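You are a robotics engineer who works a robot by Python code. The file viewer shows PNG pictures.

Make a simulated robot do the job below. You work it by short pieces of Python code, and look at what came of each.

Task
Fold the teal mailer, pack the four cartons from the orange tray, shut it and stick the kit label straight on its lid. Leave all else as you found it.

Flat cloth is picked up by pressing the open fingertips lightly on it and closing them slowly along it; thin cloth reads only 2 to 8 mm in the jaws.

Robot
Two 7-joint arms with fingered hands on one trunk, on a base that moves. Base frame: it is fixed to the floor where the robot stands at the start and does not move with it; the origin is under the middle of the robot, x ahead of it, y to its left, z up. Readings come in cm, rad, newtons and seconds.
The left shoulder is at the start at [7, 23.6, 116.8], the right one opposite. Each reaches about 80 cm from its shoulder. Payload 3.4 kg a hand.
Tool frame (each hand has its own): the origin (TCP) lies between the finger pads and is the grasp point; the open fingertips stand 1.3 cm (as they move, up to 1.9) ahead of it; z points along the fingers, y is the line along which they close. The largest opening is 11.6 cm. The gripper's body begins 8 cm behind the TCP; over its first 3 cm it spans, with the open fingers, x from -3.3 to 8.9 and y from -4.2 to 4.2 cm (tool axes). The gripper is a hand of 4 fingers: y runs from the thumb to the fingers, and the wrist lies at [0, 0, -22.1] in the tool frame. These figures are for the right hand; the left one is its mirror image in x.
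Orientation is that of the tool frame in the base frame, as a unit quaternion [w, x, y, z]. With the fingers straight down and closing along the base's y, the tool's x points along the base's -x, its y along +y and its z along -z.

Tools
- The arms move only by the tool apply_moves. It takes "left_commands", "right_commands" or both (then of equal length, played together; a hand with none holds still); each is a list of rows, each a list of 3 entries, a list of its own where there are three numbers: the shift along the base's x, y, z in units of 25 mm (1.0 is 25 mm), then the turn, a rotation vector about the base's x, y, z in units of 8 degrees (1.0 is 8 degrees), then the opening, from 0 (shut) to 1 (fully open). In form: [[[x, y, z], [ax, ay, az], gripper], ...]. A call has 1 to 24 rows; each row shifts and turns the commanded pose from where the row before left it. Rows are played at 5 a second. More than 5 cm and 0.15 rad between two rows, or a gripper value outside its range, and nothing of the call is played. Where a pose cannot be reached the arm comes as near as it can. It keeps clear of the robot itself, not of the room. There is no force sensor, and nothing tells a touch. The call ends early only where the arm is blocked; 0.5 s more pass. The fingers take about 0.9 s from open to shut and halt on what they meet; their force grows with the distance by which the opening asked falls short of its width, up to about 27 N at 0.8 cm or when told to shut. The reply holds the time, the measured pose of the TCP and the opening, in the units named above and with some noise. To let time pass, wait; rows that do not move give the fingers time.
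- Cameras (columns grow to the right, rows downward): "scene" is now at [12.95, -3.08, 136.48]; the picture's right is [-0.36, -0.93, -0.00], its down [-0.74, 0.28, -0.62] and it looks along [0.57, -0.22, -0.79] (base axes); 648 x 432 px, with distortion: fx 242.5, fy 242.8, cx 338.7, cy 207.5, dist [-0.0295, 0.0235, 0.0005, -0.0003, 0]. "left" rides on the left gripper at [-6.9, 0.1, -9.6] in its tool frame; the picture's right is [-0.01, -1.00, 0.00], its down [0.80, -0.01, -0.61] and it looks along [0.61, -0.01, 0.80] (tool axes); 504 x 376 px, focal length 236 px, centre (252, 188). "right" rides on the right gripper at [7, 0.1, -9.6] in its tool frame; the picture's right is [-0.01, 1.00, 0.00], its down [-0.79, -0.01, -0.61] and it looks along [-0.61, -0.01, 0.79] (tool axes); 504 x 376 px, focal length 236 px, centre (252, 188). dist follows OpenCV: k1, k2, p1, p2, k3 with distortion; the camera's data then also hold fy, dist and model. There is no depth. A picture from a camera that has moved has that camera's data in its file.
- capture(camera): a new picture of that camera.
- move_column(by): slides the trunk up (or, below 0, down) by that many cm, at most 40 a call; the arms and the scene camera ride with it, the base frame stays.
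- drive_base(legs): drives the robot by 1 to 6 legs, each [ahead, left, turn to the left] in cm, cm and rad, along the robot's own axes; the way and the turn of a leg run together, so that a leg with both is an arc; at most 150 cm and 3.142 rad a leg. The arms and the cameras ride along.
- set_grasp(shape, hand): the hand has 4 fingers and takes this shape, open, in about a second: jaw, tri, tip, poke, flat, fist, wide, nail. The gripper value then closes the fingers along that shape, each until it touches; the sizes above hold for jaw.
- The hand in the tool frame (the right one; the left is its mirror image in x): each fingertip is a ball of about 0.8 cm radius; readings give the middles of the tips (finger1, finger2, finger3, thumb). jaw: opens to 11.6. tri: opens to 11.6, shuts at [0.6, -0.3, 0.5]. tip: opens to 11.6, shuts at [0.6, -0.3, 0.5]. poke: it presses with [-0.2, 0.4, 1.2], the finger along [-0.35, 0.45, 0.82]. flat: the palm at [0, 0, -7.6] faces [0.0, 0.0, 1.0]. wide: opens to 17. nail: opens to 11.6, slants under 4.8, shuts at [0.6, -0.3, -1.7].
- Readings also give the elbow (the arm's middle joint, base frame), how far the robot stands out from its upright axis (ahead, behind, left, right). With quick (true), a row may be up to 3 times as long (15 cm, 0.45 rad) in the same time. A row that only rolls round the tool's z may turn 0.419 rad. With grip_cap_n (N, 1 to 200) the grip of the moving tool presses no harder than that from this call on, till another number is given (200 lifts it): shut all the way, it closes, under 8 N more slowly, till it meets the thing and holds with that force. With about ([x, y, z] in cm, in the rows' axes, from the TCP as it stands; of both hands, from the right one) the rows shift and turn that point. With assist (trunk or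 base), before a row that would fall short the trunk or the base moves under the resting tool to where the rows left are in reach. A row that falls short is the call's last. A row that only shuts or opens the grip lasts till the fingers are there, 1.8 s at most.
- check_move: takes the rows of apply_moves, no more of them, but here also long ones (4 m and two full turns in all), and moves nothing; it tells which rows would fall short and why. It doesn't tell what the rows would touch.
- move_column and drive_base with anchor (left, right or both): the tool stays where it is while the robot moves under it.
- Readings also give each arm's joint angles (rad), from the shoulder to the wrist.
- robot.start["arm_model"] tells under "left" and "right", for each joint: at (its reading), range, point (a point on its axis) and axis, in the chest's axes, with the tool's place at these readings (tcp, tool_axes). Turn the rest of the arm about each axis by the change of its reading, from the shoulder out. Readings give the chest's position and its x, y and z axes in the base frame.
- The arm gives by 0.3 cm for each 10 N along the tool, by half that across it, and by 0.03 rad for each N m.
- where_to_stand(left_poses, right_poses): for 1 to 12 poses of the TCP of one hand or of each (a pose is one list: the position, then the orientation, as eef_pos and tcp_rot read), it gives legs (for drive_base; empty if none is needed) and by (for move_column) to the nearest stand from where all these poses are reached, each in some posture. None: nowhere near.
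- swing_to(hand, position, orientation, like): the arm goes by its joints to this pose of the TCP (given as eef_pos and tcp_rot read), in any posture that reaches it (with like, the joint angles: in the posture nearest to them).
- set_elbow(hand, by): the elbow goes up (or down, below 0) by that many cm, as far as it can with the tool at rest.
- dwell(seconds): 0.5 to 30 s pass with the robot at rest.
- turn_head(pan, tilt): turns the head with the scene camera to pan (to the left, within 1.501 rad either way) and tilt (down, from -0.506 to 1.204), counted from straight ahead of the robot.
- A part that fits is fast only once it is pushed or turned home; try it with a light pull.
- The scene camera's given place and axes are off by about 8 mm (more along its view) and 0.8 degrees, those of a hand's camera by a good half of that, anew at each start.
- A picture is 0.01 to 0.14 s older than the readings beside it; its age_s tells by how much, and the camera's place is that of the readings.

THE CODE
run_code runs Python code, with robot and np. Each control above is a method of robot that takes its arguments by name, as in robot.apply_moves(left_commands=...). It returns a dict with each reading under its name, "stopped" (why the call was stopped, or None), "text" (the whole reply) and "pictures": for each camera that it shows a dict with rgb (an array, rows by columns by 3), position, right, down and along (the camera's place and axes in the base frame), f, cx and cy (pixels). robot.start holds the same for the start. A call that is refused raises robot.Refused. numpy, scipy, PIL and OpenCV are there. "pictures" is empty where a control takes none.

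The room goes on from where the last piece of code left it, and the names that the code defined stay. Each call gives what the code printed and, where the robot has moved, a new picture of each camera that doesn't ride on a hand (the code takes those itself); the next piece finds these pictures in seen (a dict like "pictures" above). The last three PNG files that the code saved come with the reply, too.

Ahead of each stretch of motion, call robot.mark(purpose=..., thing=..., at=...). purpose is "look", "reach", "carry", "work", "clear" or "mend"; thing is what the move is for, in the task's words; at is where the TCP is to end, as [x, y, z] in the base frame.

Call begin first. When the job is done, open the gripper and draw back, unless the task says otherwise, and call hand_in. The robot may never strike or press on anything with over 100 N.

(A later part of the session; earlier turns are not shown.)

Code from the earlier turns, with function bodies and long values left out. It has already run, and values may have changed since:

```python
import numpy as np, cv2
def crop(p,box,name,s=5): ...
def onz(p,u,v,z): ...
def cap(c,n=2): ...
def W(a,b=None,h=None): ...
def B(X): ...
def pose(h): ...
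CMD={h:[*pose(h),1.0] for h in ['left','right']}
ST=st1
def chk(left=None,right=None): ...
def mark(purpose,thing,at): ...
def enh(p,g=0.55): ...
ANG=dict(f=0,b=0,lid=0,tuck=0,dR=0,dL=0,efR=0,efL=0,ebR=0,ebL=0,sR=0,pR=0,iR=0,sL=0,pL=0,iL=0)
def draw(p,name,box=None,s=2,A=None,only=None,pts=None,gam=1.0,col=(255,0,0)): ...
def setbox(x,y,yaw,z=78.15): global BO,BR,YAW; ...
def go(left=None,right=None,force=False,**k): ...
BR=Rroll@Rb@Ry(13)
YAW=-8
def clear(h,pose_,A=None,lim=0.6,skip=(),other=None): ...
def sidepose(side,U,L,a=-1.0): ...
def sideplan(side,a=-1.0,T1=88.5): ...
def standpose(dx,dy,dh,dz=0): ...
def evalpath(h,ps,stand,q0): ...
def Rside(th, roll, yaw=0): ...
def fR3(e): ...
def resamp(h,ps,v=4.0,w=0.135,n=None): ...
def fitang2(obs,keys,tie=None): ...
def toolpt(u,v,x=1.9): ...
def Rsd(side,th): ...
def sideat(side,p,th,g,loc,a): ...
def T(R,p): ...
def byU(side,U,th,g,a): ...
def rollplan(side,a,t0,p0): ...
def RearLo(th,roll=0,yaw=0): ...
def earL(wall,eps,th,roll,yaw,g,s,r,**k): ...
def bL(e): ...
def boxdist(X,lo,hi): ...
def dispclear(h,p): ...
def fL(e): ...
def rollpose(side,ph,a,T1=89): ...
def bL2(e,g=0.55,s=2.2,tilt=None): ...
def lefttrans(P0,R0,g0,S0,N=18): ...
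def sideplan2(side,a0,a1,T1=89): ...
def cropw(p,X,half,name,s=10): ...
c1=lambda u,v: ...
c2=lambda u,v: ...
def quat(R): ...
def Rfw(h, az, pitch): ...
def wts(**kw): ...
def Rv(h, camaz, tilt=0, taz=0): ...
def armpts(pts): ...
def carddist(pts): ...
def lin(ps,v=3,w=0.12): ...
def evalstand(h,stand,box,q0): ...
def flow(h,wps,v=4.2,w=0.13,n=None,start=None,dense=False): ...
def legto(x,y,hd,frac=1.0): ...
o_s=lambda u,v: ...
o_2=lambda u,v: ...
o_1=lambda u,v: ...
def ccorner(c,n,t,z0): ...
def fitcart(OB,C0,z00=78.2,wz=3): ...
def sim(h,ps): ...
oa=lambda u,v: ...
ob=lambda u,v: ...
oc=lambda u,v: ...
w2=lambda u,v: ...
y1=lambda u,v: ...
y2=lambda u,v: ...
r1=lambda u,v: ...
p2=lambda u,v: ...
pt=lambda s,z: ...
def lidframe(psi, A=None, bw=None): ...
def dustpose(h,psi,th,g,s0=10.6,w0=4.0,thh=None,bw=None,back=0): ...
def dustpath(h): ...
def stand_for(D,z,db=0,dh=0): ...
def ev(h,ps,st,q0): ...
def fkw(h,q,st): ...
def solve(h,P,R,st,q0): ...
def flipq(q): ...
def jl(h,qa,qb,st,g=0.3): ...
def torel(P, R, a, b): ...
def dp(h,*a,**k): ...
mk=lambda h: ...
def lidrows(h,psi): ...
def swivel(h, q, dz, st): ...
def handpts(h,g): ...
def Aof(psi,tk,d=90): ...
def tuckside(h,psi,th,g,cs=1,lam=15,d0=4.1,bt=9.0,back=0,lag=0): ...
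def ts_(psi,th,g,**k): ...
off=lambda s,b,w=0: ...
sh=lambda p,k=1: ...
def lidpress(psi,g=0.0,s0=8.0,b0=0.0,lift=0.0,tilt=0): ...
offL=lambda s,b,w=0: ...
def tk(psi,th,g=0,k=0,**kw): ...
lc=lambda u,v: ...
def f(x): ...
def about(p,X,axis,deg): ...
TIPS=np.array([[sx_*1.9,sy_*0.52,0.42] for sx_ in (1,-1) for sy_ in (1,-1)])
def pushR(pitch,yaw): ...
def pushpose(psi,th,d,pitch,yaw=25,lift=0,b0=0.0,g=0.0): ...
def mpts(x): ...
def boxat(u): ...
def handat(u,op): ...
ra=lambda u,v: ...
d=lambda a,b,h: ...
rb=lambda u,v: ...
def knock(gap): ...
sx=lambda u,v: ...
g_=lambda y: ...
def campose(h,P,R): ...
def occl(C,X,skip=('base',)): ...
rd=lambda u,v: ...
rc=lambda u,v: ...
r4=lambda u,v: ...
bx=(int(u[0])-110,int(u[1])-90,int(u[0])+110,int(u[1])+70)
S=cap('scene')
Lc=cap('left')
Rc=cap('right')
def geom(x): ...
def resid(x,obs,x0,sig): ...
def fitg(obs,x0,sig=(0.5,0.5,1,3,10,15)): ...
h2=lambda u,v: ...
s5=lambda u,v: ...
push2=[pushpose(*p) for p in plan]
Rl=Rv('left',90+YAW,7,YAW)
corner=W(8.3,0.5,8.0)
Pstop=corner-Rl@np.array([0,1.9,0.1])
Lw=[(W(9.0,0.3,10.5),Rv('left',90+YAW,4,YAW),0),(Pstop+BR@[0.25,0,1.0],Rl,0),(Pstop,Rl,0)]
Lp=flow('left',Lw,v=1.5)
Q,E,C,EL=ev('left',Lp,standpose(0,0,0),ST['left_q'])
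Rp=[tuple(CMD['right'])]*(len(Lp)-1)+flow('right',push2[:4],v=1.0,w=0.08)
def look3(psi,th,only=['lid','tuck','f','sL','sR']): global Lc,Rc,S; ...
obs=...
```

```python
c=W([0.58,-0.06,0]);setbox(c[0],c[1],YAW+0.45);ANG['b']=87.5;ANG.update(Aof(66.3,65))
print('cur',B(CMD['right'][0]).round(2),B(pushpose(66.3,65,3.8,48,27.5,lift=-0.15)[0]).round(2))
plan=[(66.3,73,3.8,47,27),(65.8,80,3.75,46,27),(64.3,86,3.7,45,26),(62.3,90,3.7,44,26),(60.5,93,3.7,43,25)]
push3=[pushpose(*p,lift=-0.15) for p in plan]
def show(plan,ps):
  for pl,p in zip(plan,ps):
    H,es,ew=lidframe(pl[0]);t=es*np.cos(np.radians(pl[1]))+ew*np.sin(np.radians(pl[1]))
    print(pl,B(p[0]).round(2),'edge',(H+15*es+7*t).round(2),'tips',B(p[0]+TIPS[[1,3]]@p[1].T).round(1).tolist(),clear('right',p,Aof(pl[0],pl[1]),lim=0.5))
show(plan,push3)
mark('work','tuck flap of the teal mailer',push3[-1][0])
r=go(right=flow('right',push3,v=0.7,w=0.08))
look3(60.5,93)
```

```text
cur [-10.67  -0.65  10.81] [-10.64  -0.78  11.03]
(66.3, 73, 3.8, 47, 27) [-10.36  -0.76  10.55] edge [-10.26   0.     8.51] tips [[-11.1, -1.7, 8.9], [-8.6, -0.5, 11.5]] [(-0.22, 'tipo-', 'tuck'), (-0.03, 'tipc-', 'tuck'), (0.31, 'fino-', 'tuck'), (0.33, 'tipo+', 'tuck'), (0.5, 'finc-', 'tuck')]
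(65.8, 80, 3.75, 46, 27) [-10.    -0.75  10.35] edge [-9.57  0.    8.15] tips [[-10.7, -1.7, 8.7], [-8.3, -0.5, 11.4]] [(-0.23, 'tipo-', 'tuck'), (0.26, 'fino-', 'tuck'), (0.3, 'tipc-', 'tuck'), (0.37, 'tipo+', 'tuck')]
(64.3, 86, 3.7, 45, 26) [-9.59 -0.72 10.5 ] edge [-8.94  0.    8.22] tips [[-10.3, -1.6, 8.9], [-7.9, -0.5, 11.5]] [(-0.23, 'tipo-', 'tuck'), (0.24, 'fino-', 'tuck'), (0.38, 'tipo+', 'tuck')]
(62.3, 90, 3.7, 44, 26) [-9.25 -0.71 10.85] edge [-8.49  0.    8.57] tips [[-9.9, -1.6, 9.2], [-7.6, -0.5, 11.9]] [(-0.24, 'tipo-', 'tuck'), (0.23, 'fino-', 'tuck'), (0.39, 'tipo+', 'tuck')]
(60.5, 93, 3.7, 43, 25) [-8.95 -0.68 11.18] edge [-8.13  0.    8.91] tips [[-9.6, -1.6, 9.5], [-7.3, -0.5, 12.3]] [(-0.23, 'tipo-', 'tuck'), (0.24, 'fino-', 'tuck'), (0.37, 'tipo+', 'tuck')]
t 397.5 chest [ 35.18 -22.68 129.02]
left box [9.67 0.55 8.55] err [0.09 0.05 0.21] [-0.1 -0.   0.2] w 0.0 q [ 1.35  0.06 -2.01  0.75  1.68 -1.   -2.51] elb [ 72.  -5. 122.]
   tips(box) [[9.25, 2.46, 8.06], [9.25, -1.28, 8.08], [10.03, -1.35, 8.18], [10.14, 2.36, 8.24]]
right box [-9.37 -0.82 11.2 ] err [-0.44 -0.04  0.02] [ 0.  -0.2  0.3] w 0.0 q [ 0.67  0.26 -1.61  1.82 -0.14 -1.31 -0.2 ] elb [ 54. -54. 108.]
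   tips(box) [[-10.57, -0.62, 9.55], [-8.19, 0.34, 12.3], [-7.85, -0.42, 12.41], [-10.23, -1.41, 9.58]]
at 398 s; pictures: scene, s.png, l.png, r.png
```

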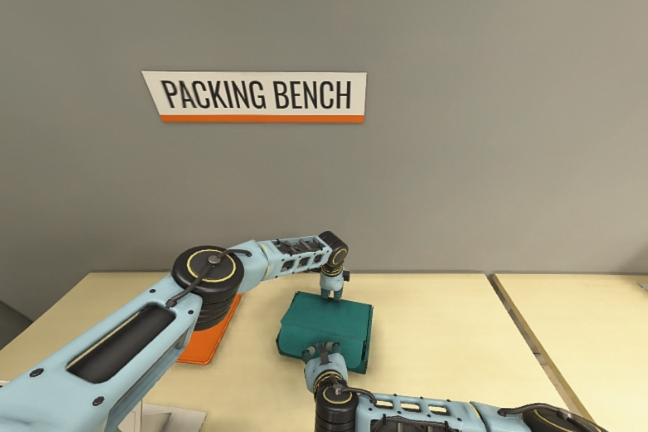

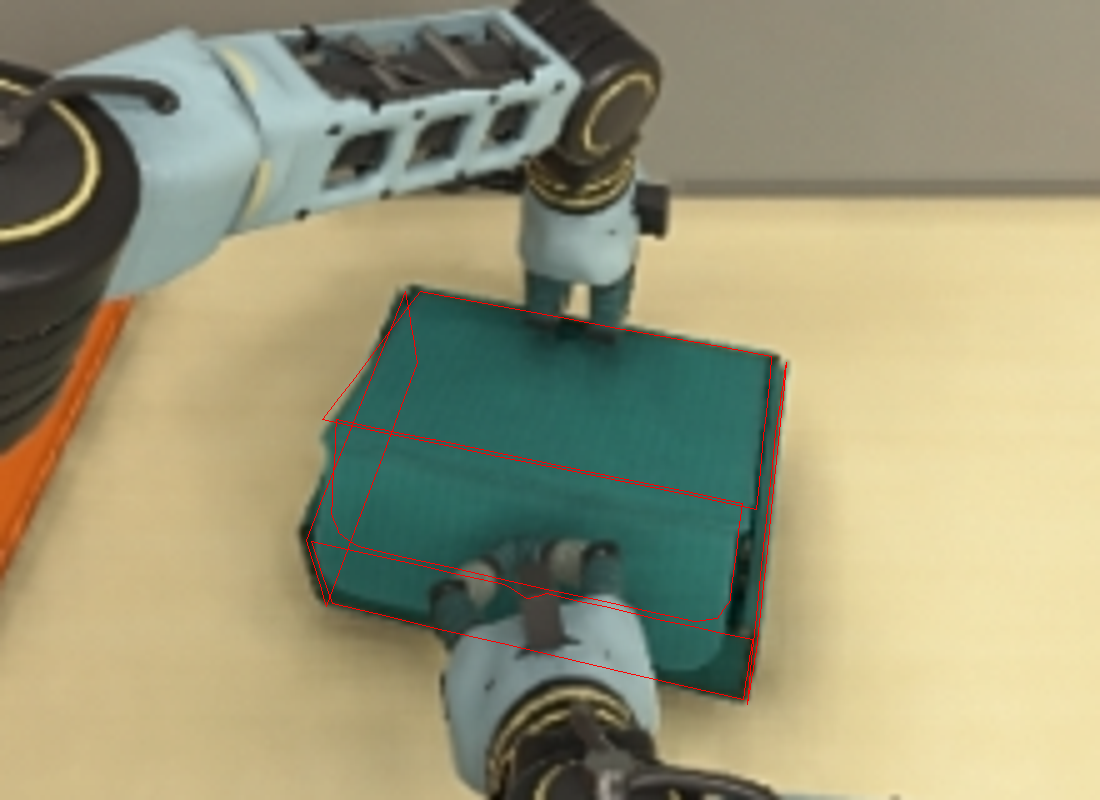

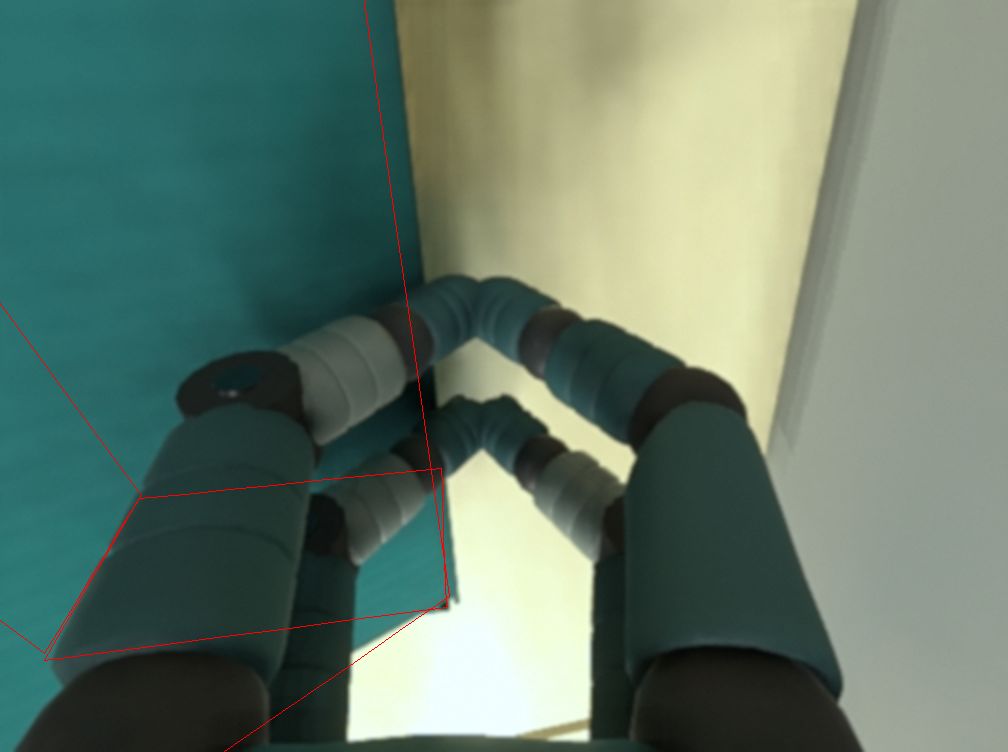

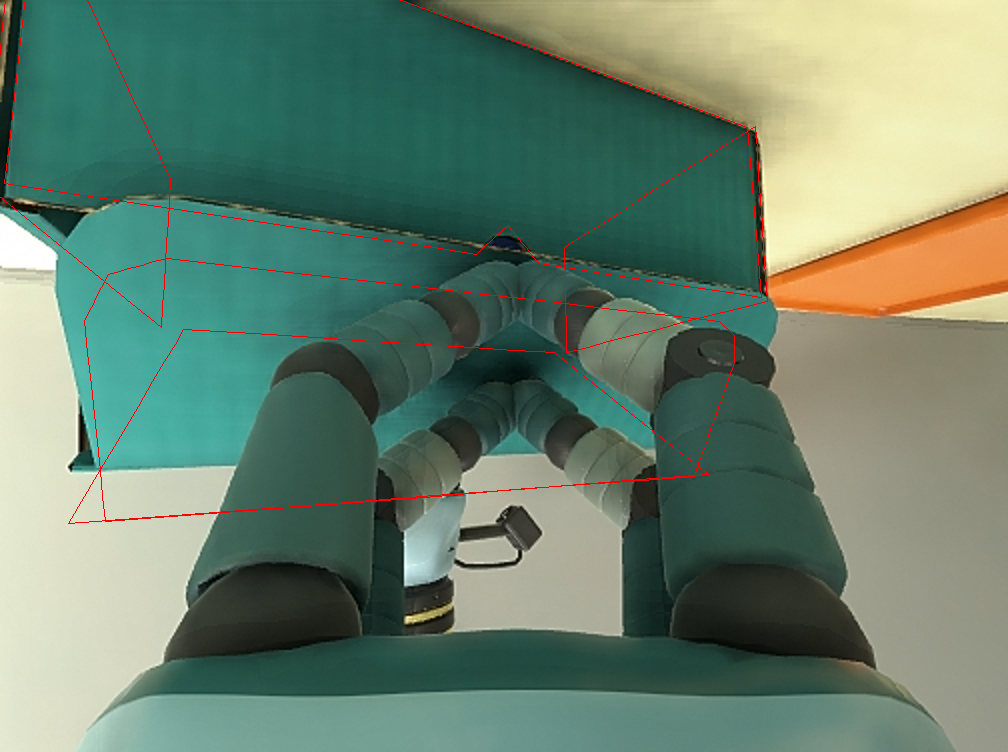

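```python
obs=[(Rc,'lcR',h2(70,469),1),(Rc,'thinge',h2(170,469),1),(Rc,'thinge',h2(520,454),1),(Rc,'tedge',h2(200,200),1),(Rc,'tedge',h2(400,232),1),(Rc,'tedge',h2(700,286),1),(Rc,'tsideR',h2(72,360),1),
 (Rc,'ftop',h2(60,209),1),(Rc,'fTR',h2(4,200),1),(Rc,'fbot',h2(440,14),1),(Rc,'fBL',h2(757,131),1),(Rc,'fTL',h2(770,300),0.5),
 (Lc,'hinge',h2(397,10),1),(Lc,'hinge',h2(424,270),1),(Lc,'hinge',h2(456,580),1),(Lc,'lsideR',h2(360,647),1),(Lc,'lsideR',h2(420,617),1),(S,'lcL',s5(323,440),1)]
xg=fitg(obs,[0.0,0,0,87,65,72])
def contact(xg):
    da,db,yaw,bw,psi,th=xg;H,es,ew=lidframe(psi,bw=bw);t=es*np.cos(np.radians(th))+ew*np.sin(np.radians(th));n=-es*np.sin(np.radians(th))+ew*np.cos(np.radians(th))
    P,R=pose('right');T=B(P+ST['right_tips']@R.T)-[da,0,0]-(H+15*es)
    print('d',(T@t).round(2),'height',(-T@n).round(2))
contact(xg);print(ST['right_tips'])
```

```text
da db yaw bw psi th [ 0.38 -0.02  0.25 88.07 67.27 72.64] res [-2.4  0.3  1.8  1.1 -1.6 -1.2  2.2 -2.   4.6  3.1 -3.7 -0.6 -2.2 -1.1 -1.6  2.   2.1  0.2 -2.2  4.5  3.1  0.3  0.4]
hinge [7.97 0.   7.8 ] thinge [-5.87  0.   13.59] edge [-10.38   0.     8.24]
d [6.36 2.72 2.42 6.12] height [1.28 1.23 1.04 1.03]
[[ 1.89  0.7   0.39]
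 [-1.87  0.55  0.4 ]
 [-1.94 -0.28  0.31]
 [ 1.89 -0.17  0.35]]
at 398 s; pictures: none, as the robot has not moved
```

```python
tipU=TIPS[3]
U0=CMD['right'][0]+CMD['right'][1]@tipU
def rp(da,dh,pitch,yaw=25):
    R=pushR(pitch,yaw);return (U0+BR@np.array([da,0,dh])-R@tipU,R,0.0)
ps=[rp(0.35,-0.3,46),rp(0.72,-0.5,47),rp(1.0,-0.15,47),rp(1.25,0.3,47)]
mark('work','tuck flap of the teal mailer',ps[-1][0])
r=go(right=flow('right',ps,v=0.45,w=0.06))
c=W([0.3,0,0]);setbox(c[0],c[1],YAW+0.2);ANG['b']=88
look3(63.5,92);print(ST['right_tips'])
```

```text
t 398.8 chest [ 35.18 -22.7  129.02]
left box [9.76 0.49 8.61] err [ 0.16 -0.04  0.28] [ 0.  -0.1  0.1] w 0.0 q [ 1.35  0.06 -2.01  0.74  1.68 -1.   -2.52] elb [ 72.  -5. 122.]
   tips(box) [[9.34, 2.4, 8.12], [9.32, -1.37, 8.18], [10.12, -1.42, 8.24], [10.23, 2.29, 8.3]]
right box [-8.16 -0.89 11.79] err [-0.42 -0.08  0.2 ] [ 0.2 -0.8  0.1] w 0.0 q [ 0.7   0.26 -1.56  1.81 -0.02 -1.32 -0.26] elb [ 55. -54. 108.]
   tips(box) [[-9.45, -0.72, 10.2], [-6.92, 0.3, 12.8], [-6.66, -0.43, 13.05], [-9.06, -1.65, 10.22]]
[[ 1.89  0.7   0.39]
 [-1.87  0.55  0.4 ]
 [-1.99 -0.22  0.17]
 [ 1.91 -0.31  0.35]]
at 399 s; pictures: scene, s.png, l.png, r.png
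```

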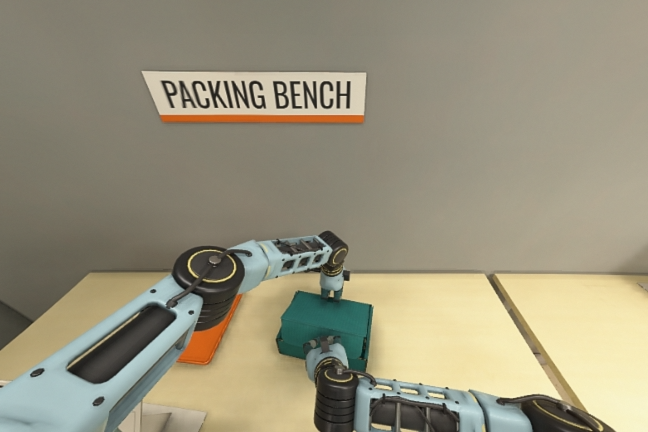

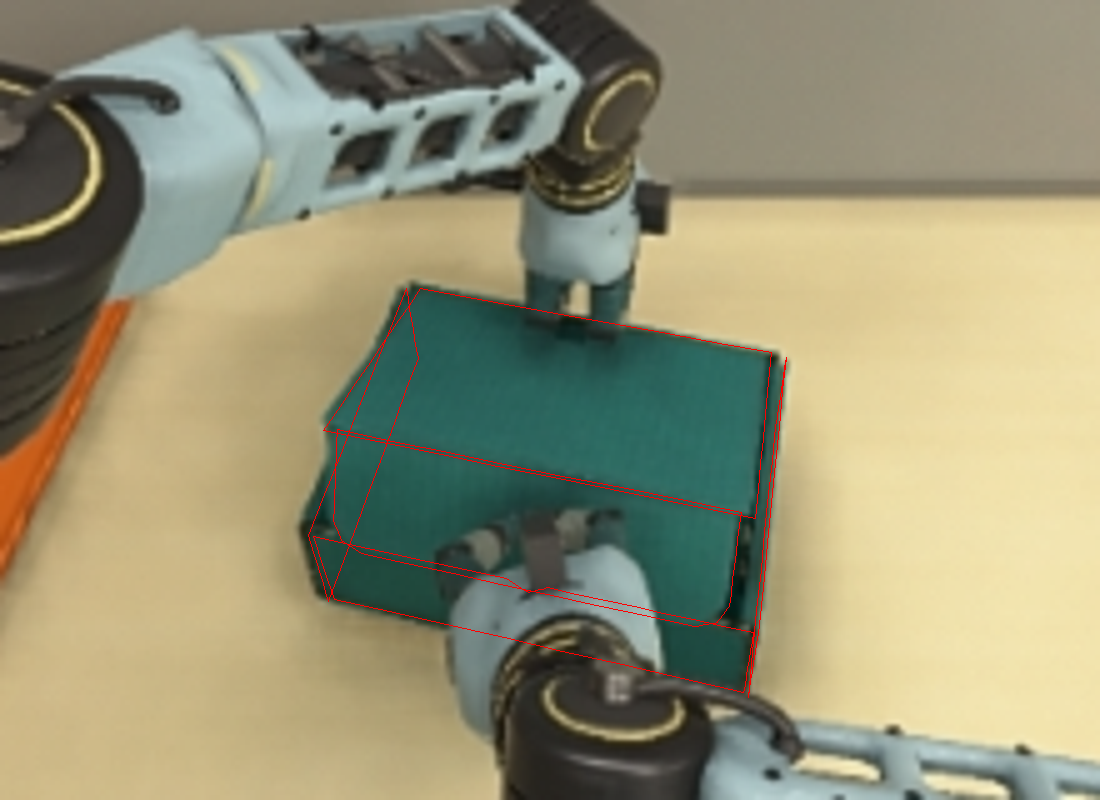

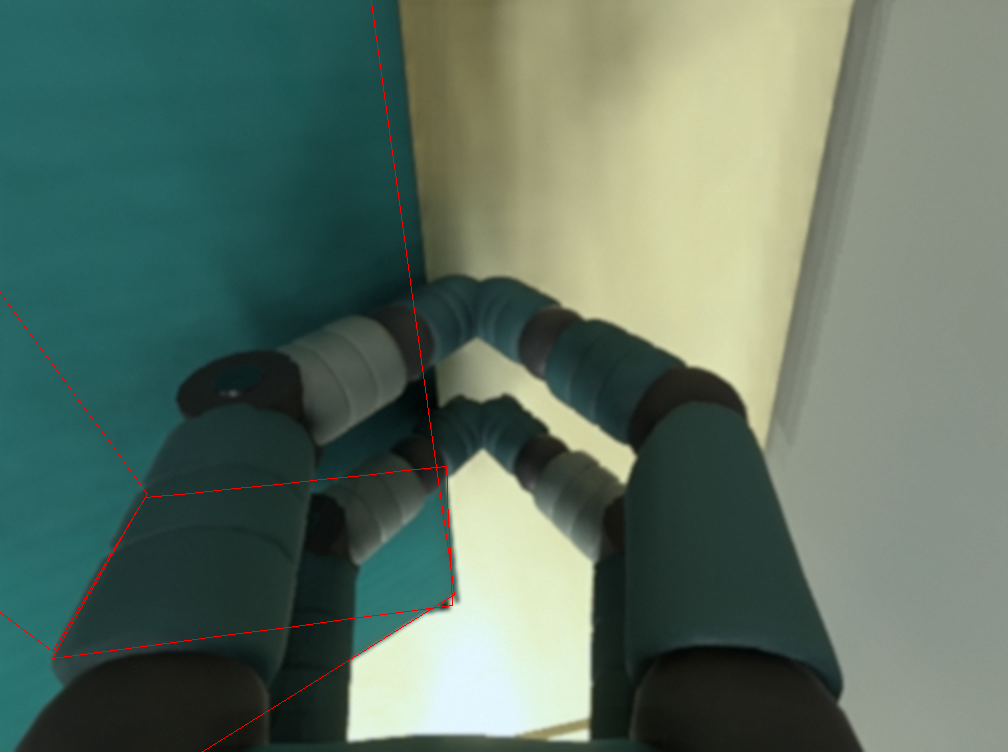

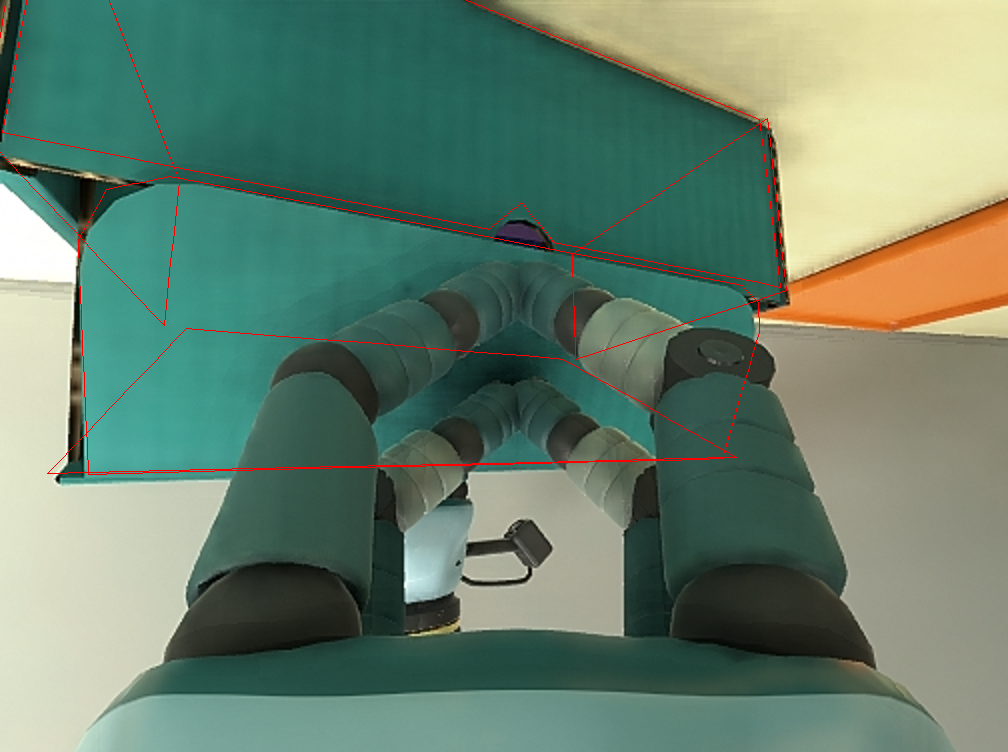

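```python
E=enh(Rc,0.7)
crop(E,(0,60,130,150),'r.png',9);crop(E,(220,90,410,180),'r2.png',7);crop(enh(S,0.6),(bx[0]+50,bx[1]+70,bx[0]+170,bx[1]+150),'s.png',10)
obs=[(Rc,'lcR',h2(58,483),1),(Rc,'thinge',h2(170,481),1),(Rc,'thinge',h2(520,469),1),(Rc,'tedge',h2(200,183),1),(Rc,'tedge',h2(400,220),1),(Rc,'tedge',h2(700,278),1),(Rc,'tsideR',h2(82,360),1),
 (Rc,'ftop',h2(60,171),1),(Rc,'fbot',h2(500,14),1),(Rc,'fBL',h2(774,128),1),(Rc,'fTL',h2(789,303),0.5),
 (Lc,'hinge',h2(401,10),1),(Lc,'hinge',h2(426,270),1),(Lc,'hinge',h2(456,580),1),(Lc,'lsideR',h2(360,652),1),(Lc,'lsideR',h2(420,617),1),(S,'lcL',s5(324,424),1)]
xg=fitg(obs,[0.0,0,0,88,63,95]);contact(xg)
```

```text
da db yaw bw psi th [ 0.49  0.16 -0.12 90.33 63.73 82.62] res [ 1.3 -1.5  2.   0.8 -0.7 -1.2 -0.7 -1.7  7.6 -2.2 -4.8 -1.3 -1.7 -0.6  3.3  0.7 -2.2  3.8  2.7 -0.4 -0.2]
hinge [7.66 0.   7.8 ] thinge [-5.8   0.   14.44] edge [-9.68  0.    8.61]
d [5.99 2.42 2.07 5.76] height [1.35 0.68 0.6  1.03]
at 399 s; pictures: r.png, r2.png, s.png
```

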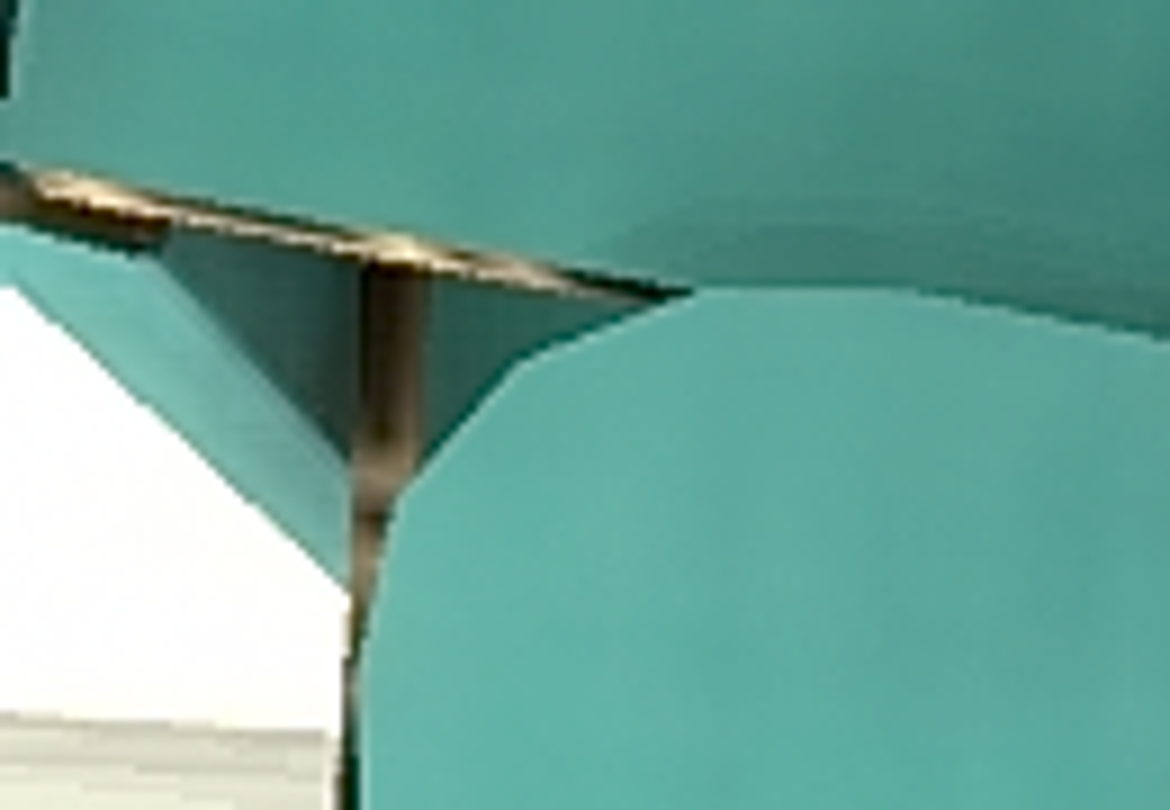

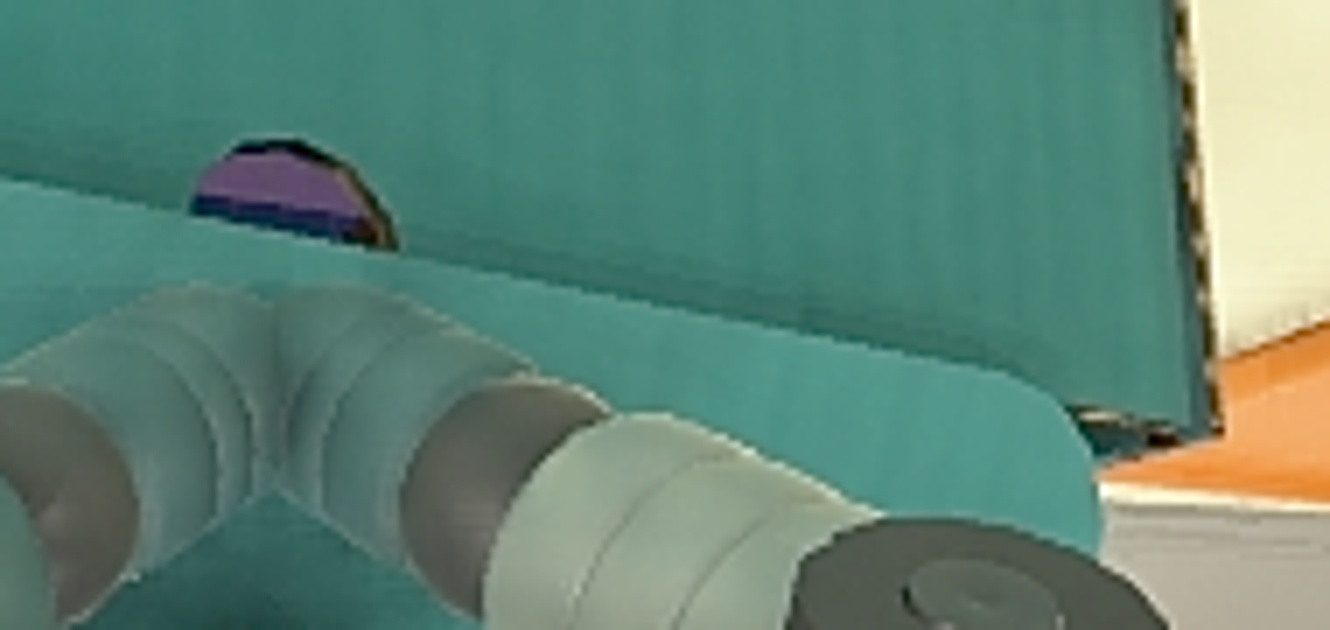

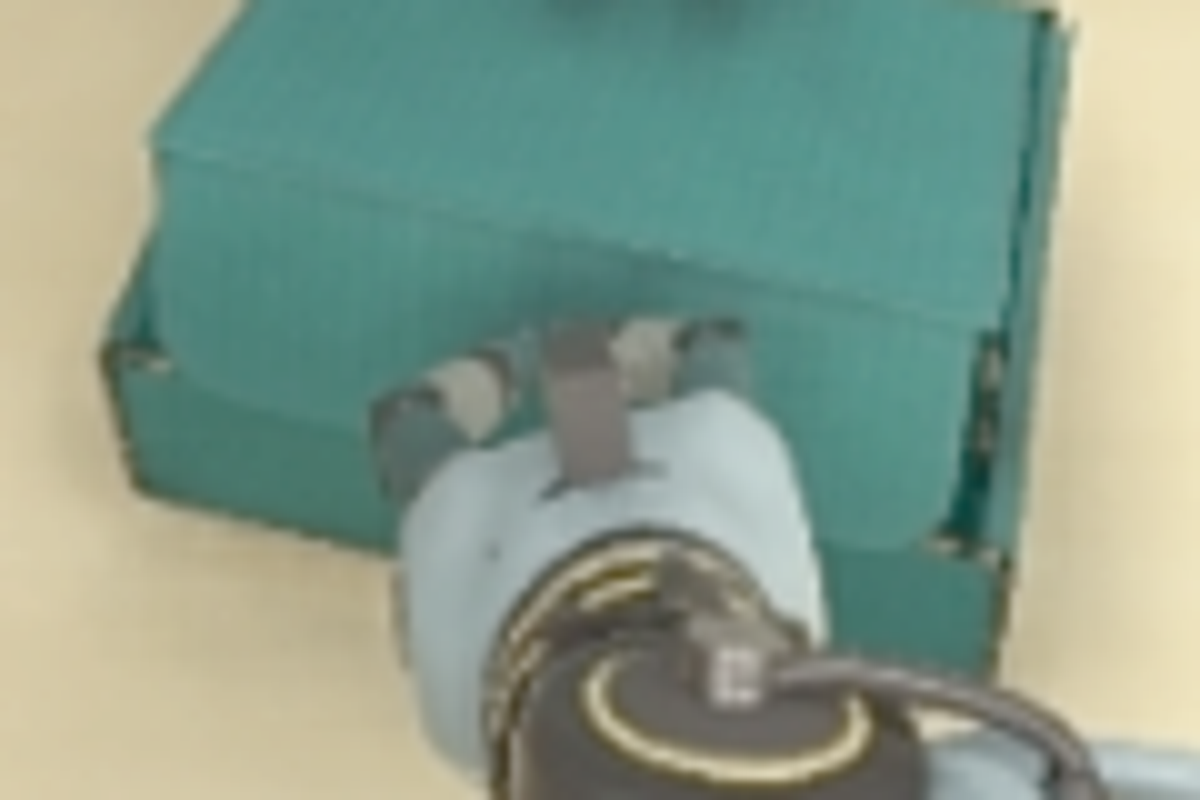

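```python
ps=[rp(1.5,0.75,47),rp(1.72,1.2,47)]
mark('work','tuck flap of the teal mailer',ps[-1][0])
r=go(right=flow('right',ps,v=0.45,w=0.06))
look3(60,95);print(ST['right_tips'])
E=enh(Rc,0.7);crop(E,(0,40,420,260),'l.png',3)
```

```text
t 400.0 chest [ 35.18 -22.68 129.02]
left box [9.42 0.45 8.64] err [ 0.11 -0.04  0.31] [ 0.1 -0.   0.1] w 0.0 q [ 1.35  0.06 -2.01  0.74  1.68 -1.   -2.52] elb [ 72.  -5. 122.]
   tips(box) [[9.0, 2.36, 8.15], [8.97, -1.41, 8.21], [9.77, -1.46, 8.27], [9.9, 2.25, 8.33]]
right box [-7.93 -0.88 12.64] err [-0.37 -0.12  0.14] [ 0.5 -0.4 -0. ] w 0.0 q [ 0.72  0.26 -1.54  1.82  0.01 -1.32 -0.28] elb [ 56. -54. 109.]
   tips(box) [[-9.23, -0.71, 11.06], [-6.69, 0.3, 13.64], [-6.42, -0.43, 13.88], [-8.84, -1.64, 11.06]]
[[ 1.89  0.7   0.39]
 [-1.87  0.55  0.4 ]
 [-1.99 -0.22  0.17]
 [ 1.91 -0.31  0.35]]
at 400 s; pictures: scene, s.png, r.png, l.png
```

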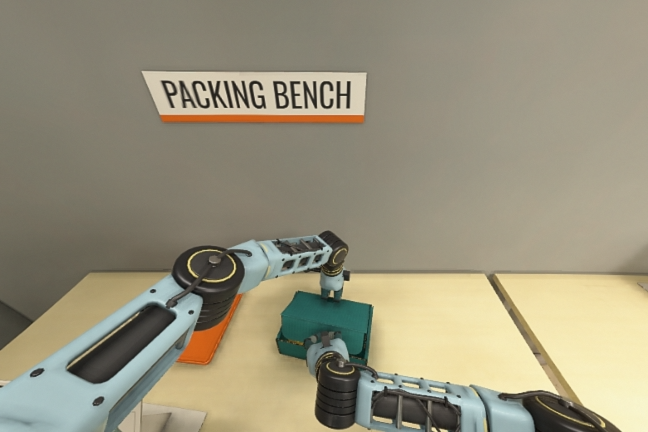

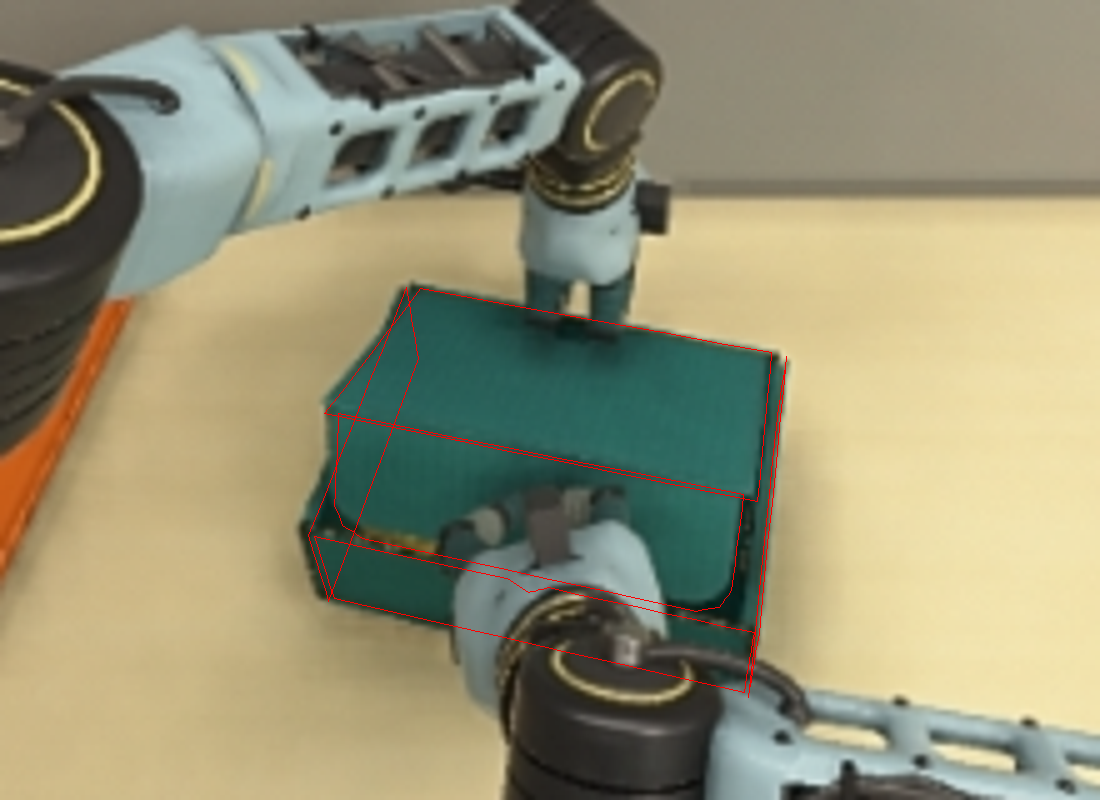

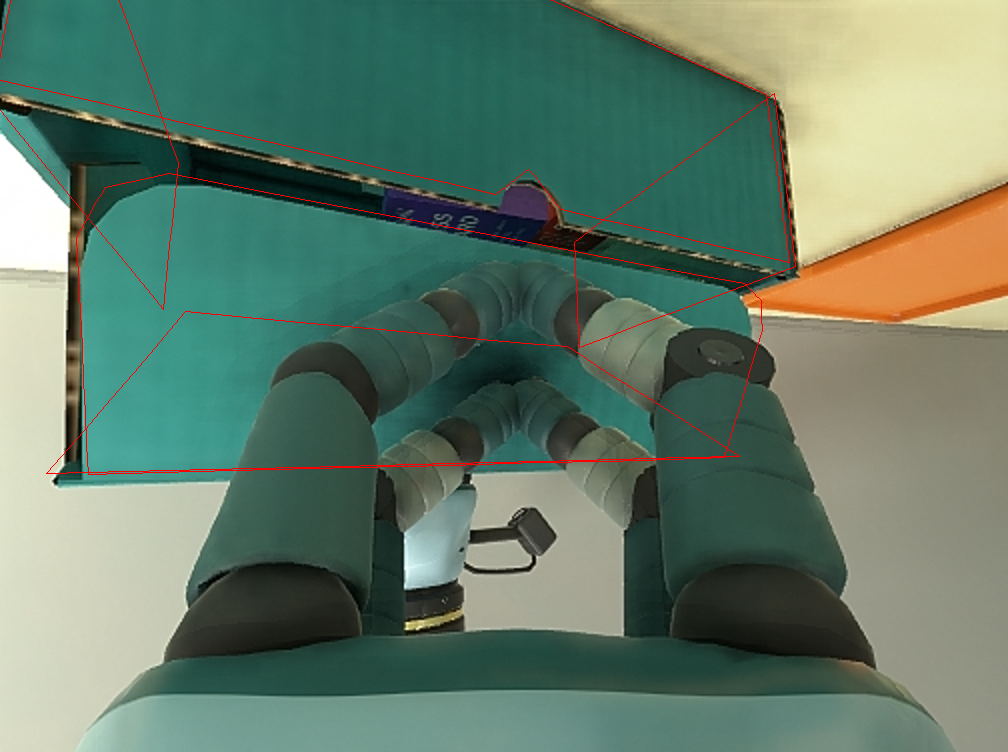

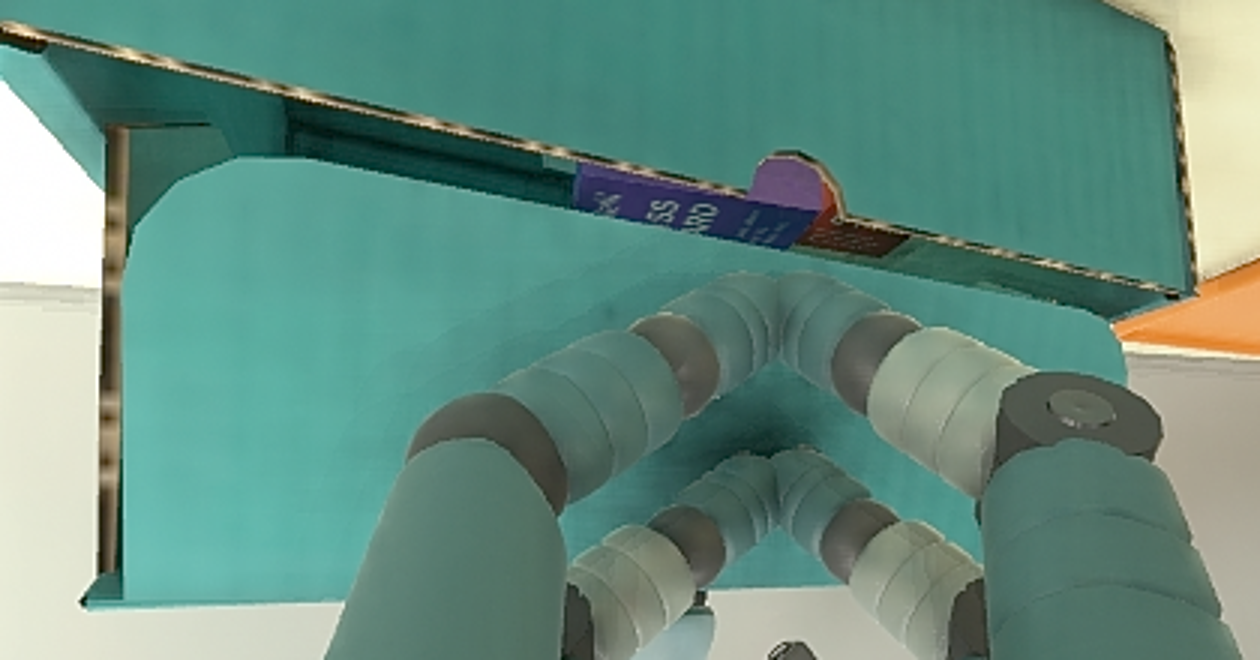

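```python
S=cap('scene',6)
b2=(bx[0]+55,bx[1]+75,bx[0]+160,bx[1]+145)
crop(enh(S,0.6),b2,'s.png',12);print(b2);print(B(S['position']),B(Rc['position']))
```

```text
(271, 309, 376, 379)
[-35.32449167 -10.06689472  73.9004712 ] [-19.25777244  -6.23718456  14.93079042]
at 400 s; pictures: s.png
```

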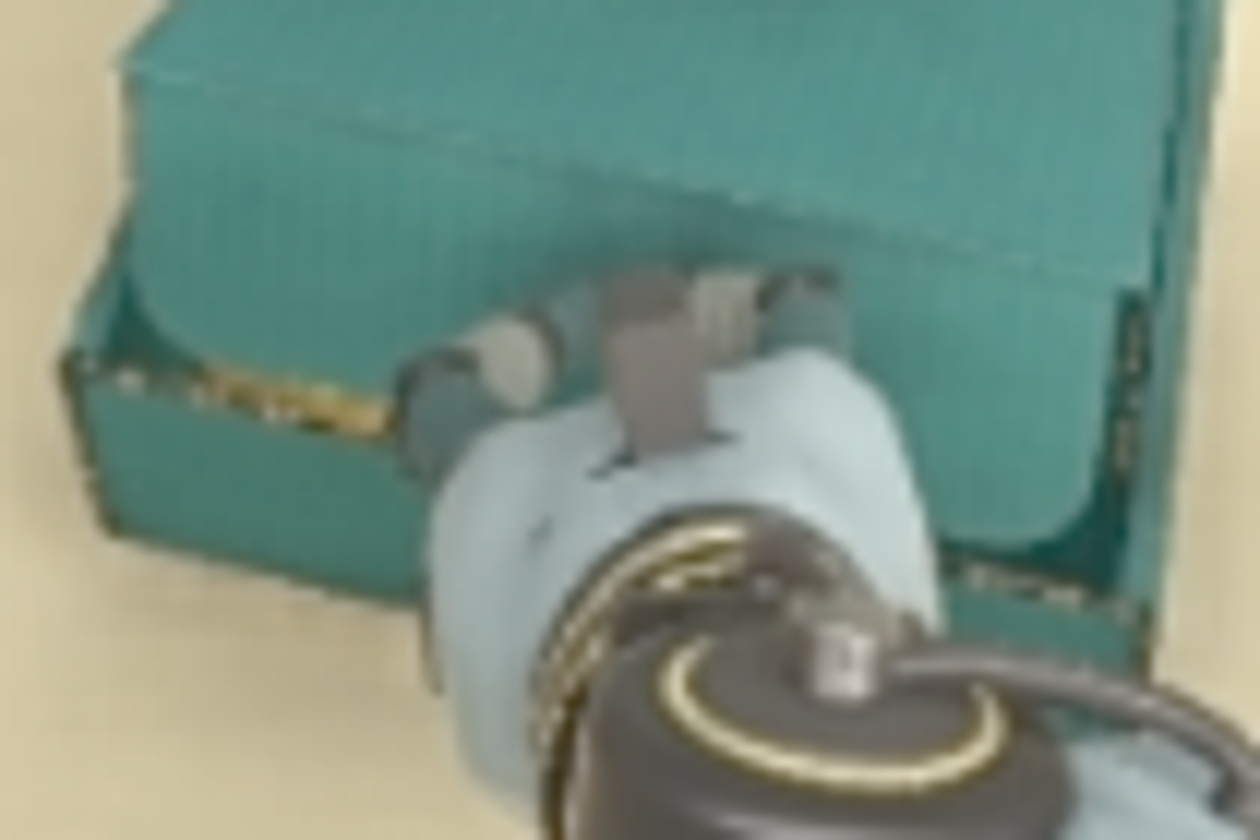

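```python
def onb_ang(p,uv):
    # elevation (deg) of the plane that holds the b axis direction and this pixel's ray
    X=onz(p,uv[0],uv[1],p['position'][2]-10);d=(X-p['position'])@BR
    return np.degrees(np.arctan2(-d[2],d[0]))
def line2(p,uvs):
    a=np.mean([onb_ang(p,u) for u in uvs]);print([round(onb_ang(p,u),2) for u in uvs]);return B(p['position'])[[0,2]],np.array([np.cos(np.radians(a)),-np.sin(np.radians(a))])
def isect(l1,l2):
    s=np.linalg.solve(np.c_[l1[1],-l2[1]],l2[0]-l1[0]);return l1[0]+s[0]*l1[1]
s12=lambda u,v:np.array([u,v])/12-.5+b2[:2]
r3=lambda u,v:np.array([u,v])/3-.5+[0,40]
wall=isect(line2(S,[s12(300,420),s12(990,580)]),line2(Rc,[r3(310,95),r3(680,182),r3(1060,272)]))
edge=isect(line2(S,[s12(300,380),s12(960,543)]),line2(Rc,[r3(330,161),r3(680,228),r3(1040,301)]))
print(wall.round(2),edge.round(2),(edge-wall).round(2))
```

```text
[np.float64(67.24), np.float64(67.37)]
[np.float64(31.29), np.float64(30.86), np.float64(30.1)]
[np.float64(66.64), np.float64(66.93)]
[np.float64(27.53), np.float64(27.45), np.float64(26.91)]
[-7.81  8.12] [-7.41  8.82] [0.4  0.69]
at 400 s; pictures: none, as the robot has not moved
```

```python
v0=np.array([-14.18,5.8]);base=np.array([1.72+0.24,1.2-0.08])
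def sw(deg):
    c,s=np.cos(np.radians(deg)),np.sin(np.radians(deg));v=np.array([c*v0[0]-s*v0[1],s*v0[0]+c*v0[1]]);d=base+v-v0
    return rp(d[0],d[1]-min(0.2,deg*0.05),47+deg*0.5)
ps=[sw(0),sw(2),sw(5),sw(10),sw(14)]
for p,k in zip(ps,[0,2,5,10,14]): print(B(p[0]).round(2),clear('right',p,Aof(60+k,100),lim=0.8,skip=('tuck',)))
mark('work','tuck flap of the teal mailer',ps[-1][0])
r=go(right=flow('right',ps[:1],n=2)+flow('right',ps[1:],v=0.8,w=0.06,start=ps[0]))
look3(74,100);print(ST['right_tips'])
```

```text
[-7.36 -0.68 12.42] [(-0.02, 'fino-', 'lid')]
[-7.57 -0.69 11.85] [(-0.08, 'fino-', 'lid')]
[-7.85 -0.7  11.03] [(-0.17, 'fino-', 'lid')]
[-8.22 -0.72  9.82] [(-0.37, 'fino-', 'lid'), (0.52, 'tipc-', 'f')]
[-8.44 -0.73  8.83] [(-0.52, 'fino-', 'lid'), (0.59, 'tipc-', 'f'), (0.77, 'finc-', 'f')]
t 402.0 chest [ 35.19 -22.67 129.02]
left box [9.36 0.48 8.46] err [0.06 0.02 0.13] [0.1 0.1 0.1] w 0.0 q [ 1.35  0.06 -2.01  0.75  1.68 -1.   -2.51] elb [ 72.  -5. 122.]
   tips(box) [[8.94, 2.4, 7.97], [8.88, -1.43, 7.99], [9.7, -1.42, 8.09], [9.83, 2.29, 8.15]]
right box [-8.57 -0.84  8.95] err [-0.15 -0.08  0.12] [-0.1 -0.4  0. ] w 0.0 q [ 0.7   0.22 -1.53  1.71  0.11 -1.3  -0.33] elb [ 55. -53. 108.]
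   tips(box) [[-10.03, -0.75, 7.51], [-7.22, 0.4, 9.73], [-6.87, -0.41, 9.79], [-9.64, -1.68, 7.53]]
[[ 1.89  0.7   0.39]
 [-1.87  0.55  0.4 ]
 [-1.88 -0.33  0.34]
 [ 1.91 -0.31  0.35]]
at 402 s; pictures: scene, s.png, l.png, r.png
```

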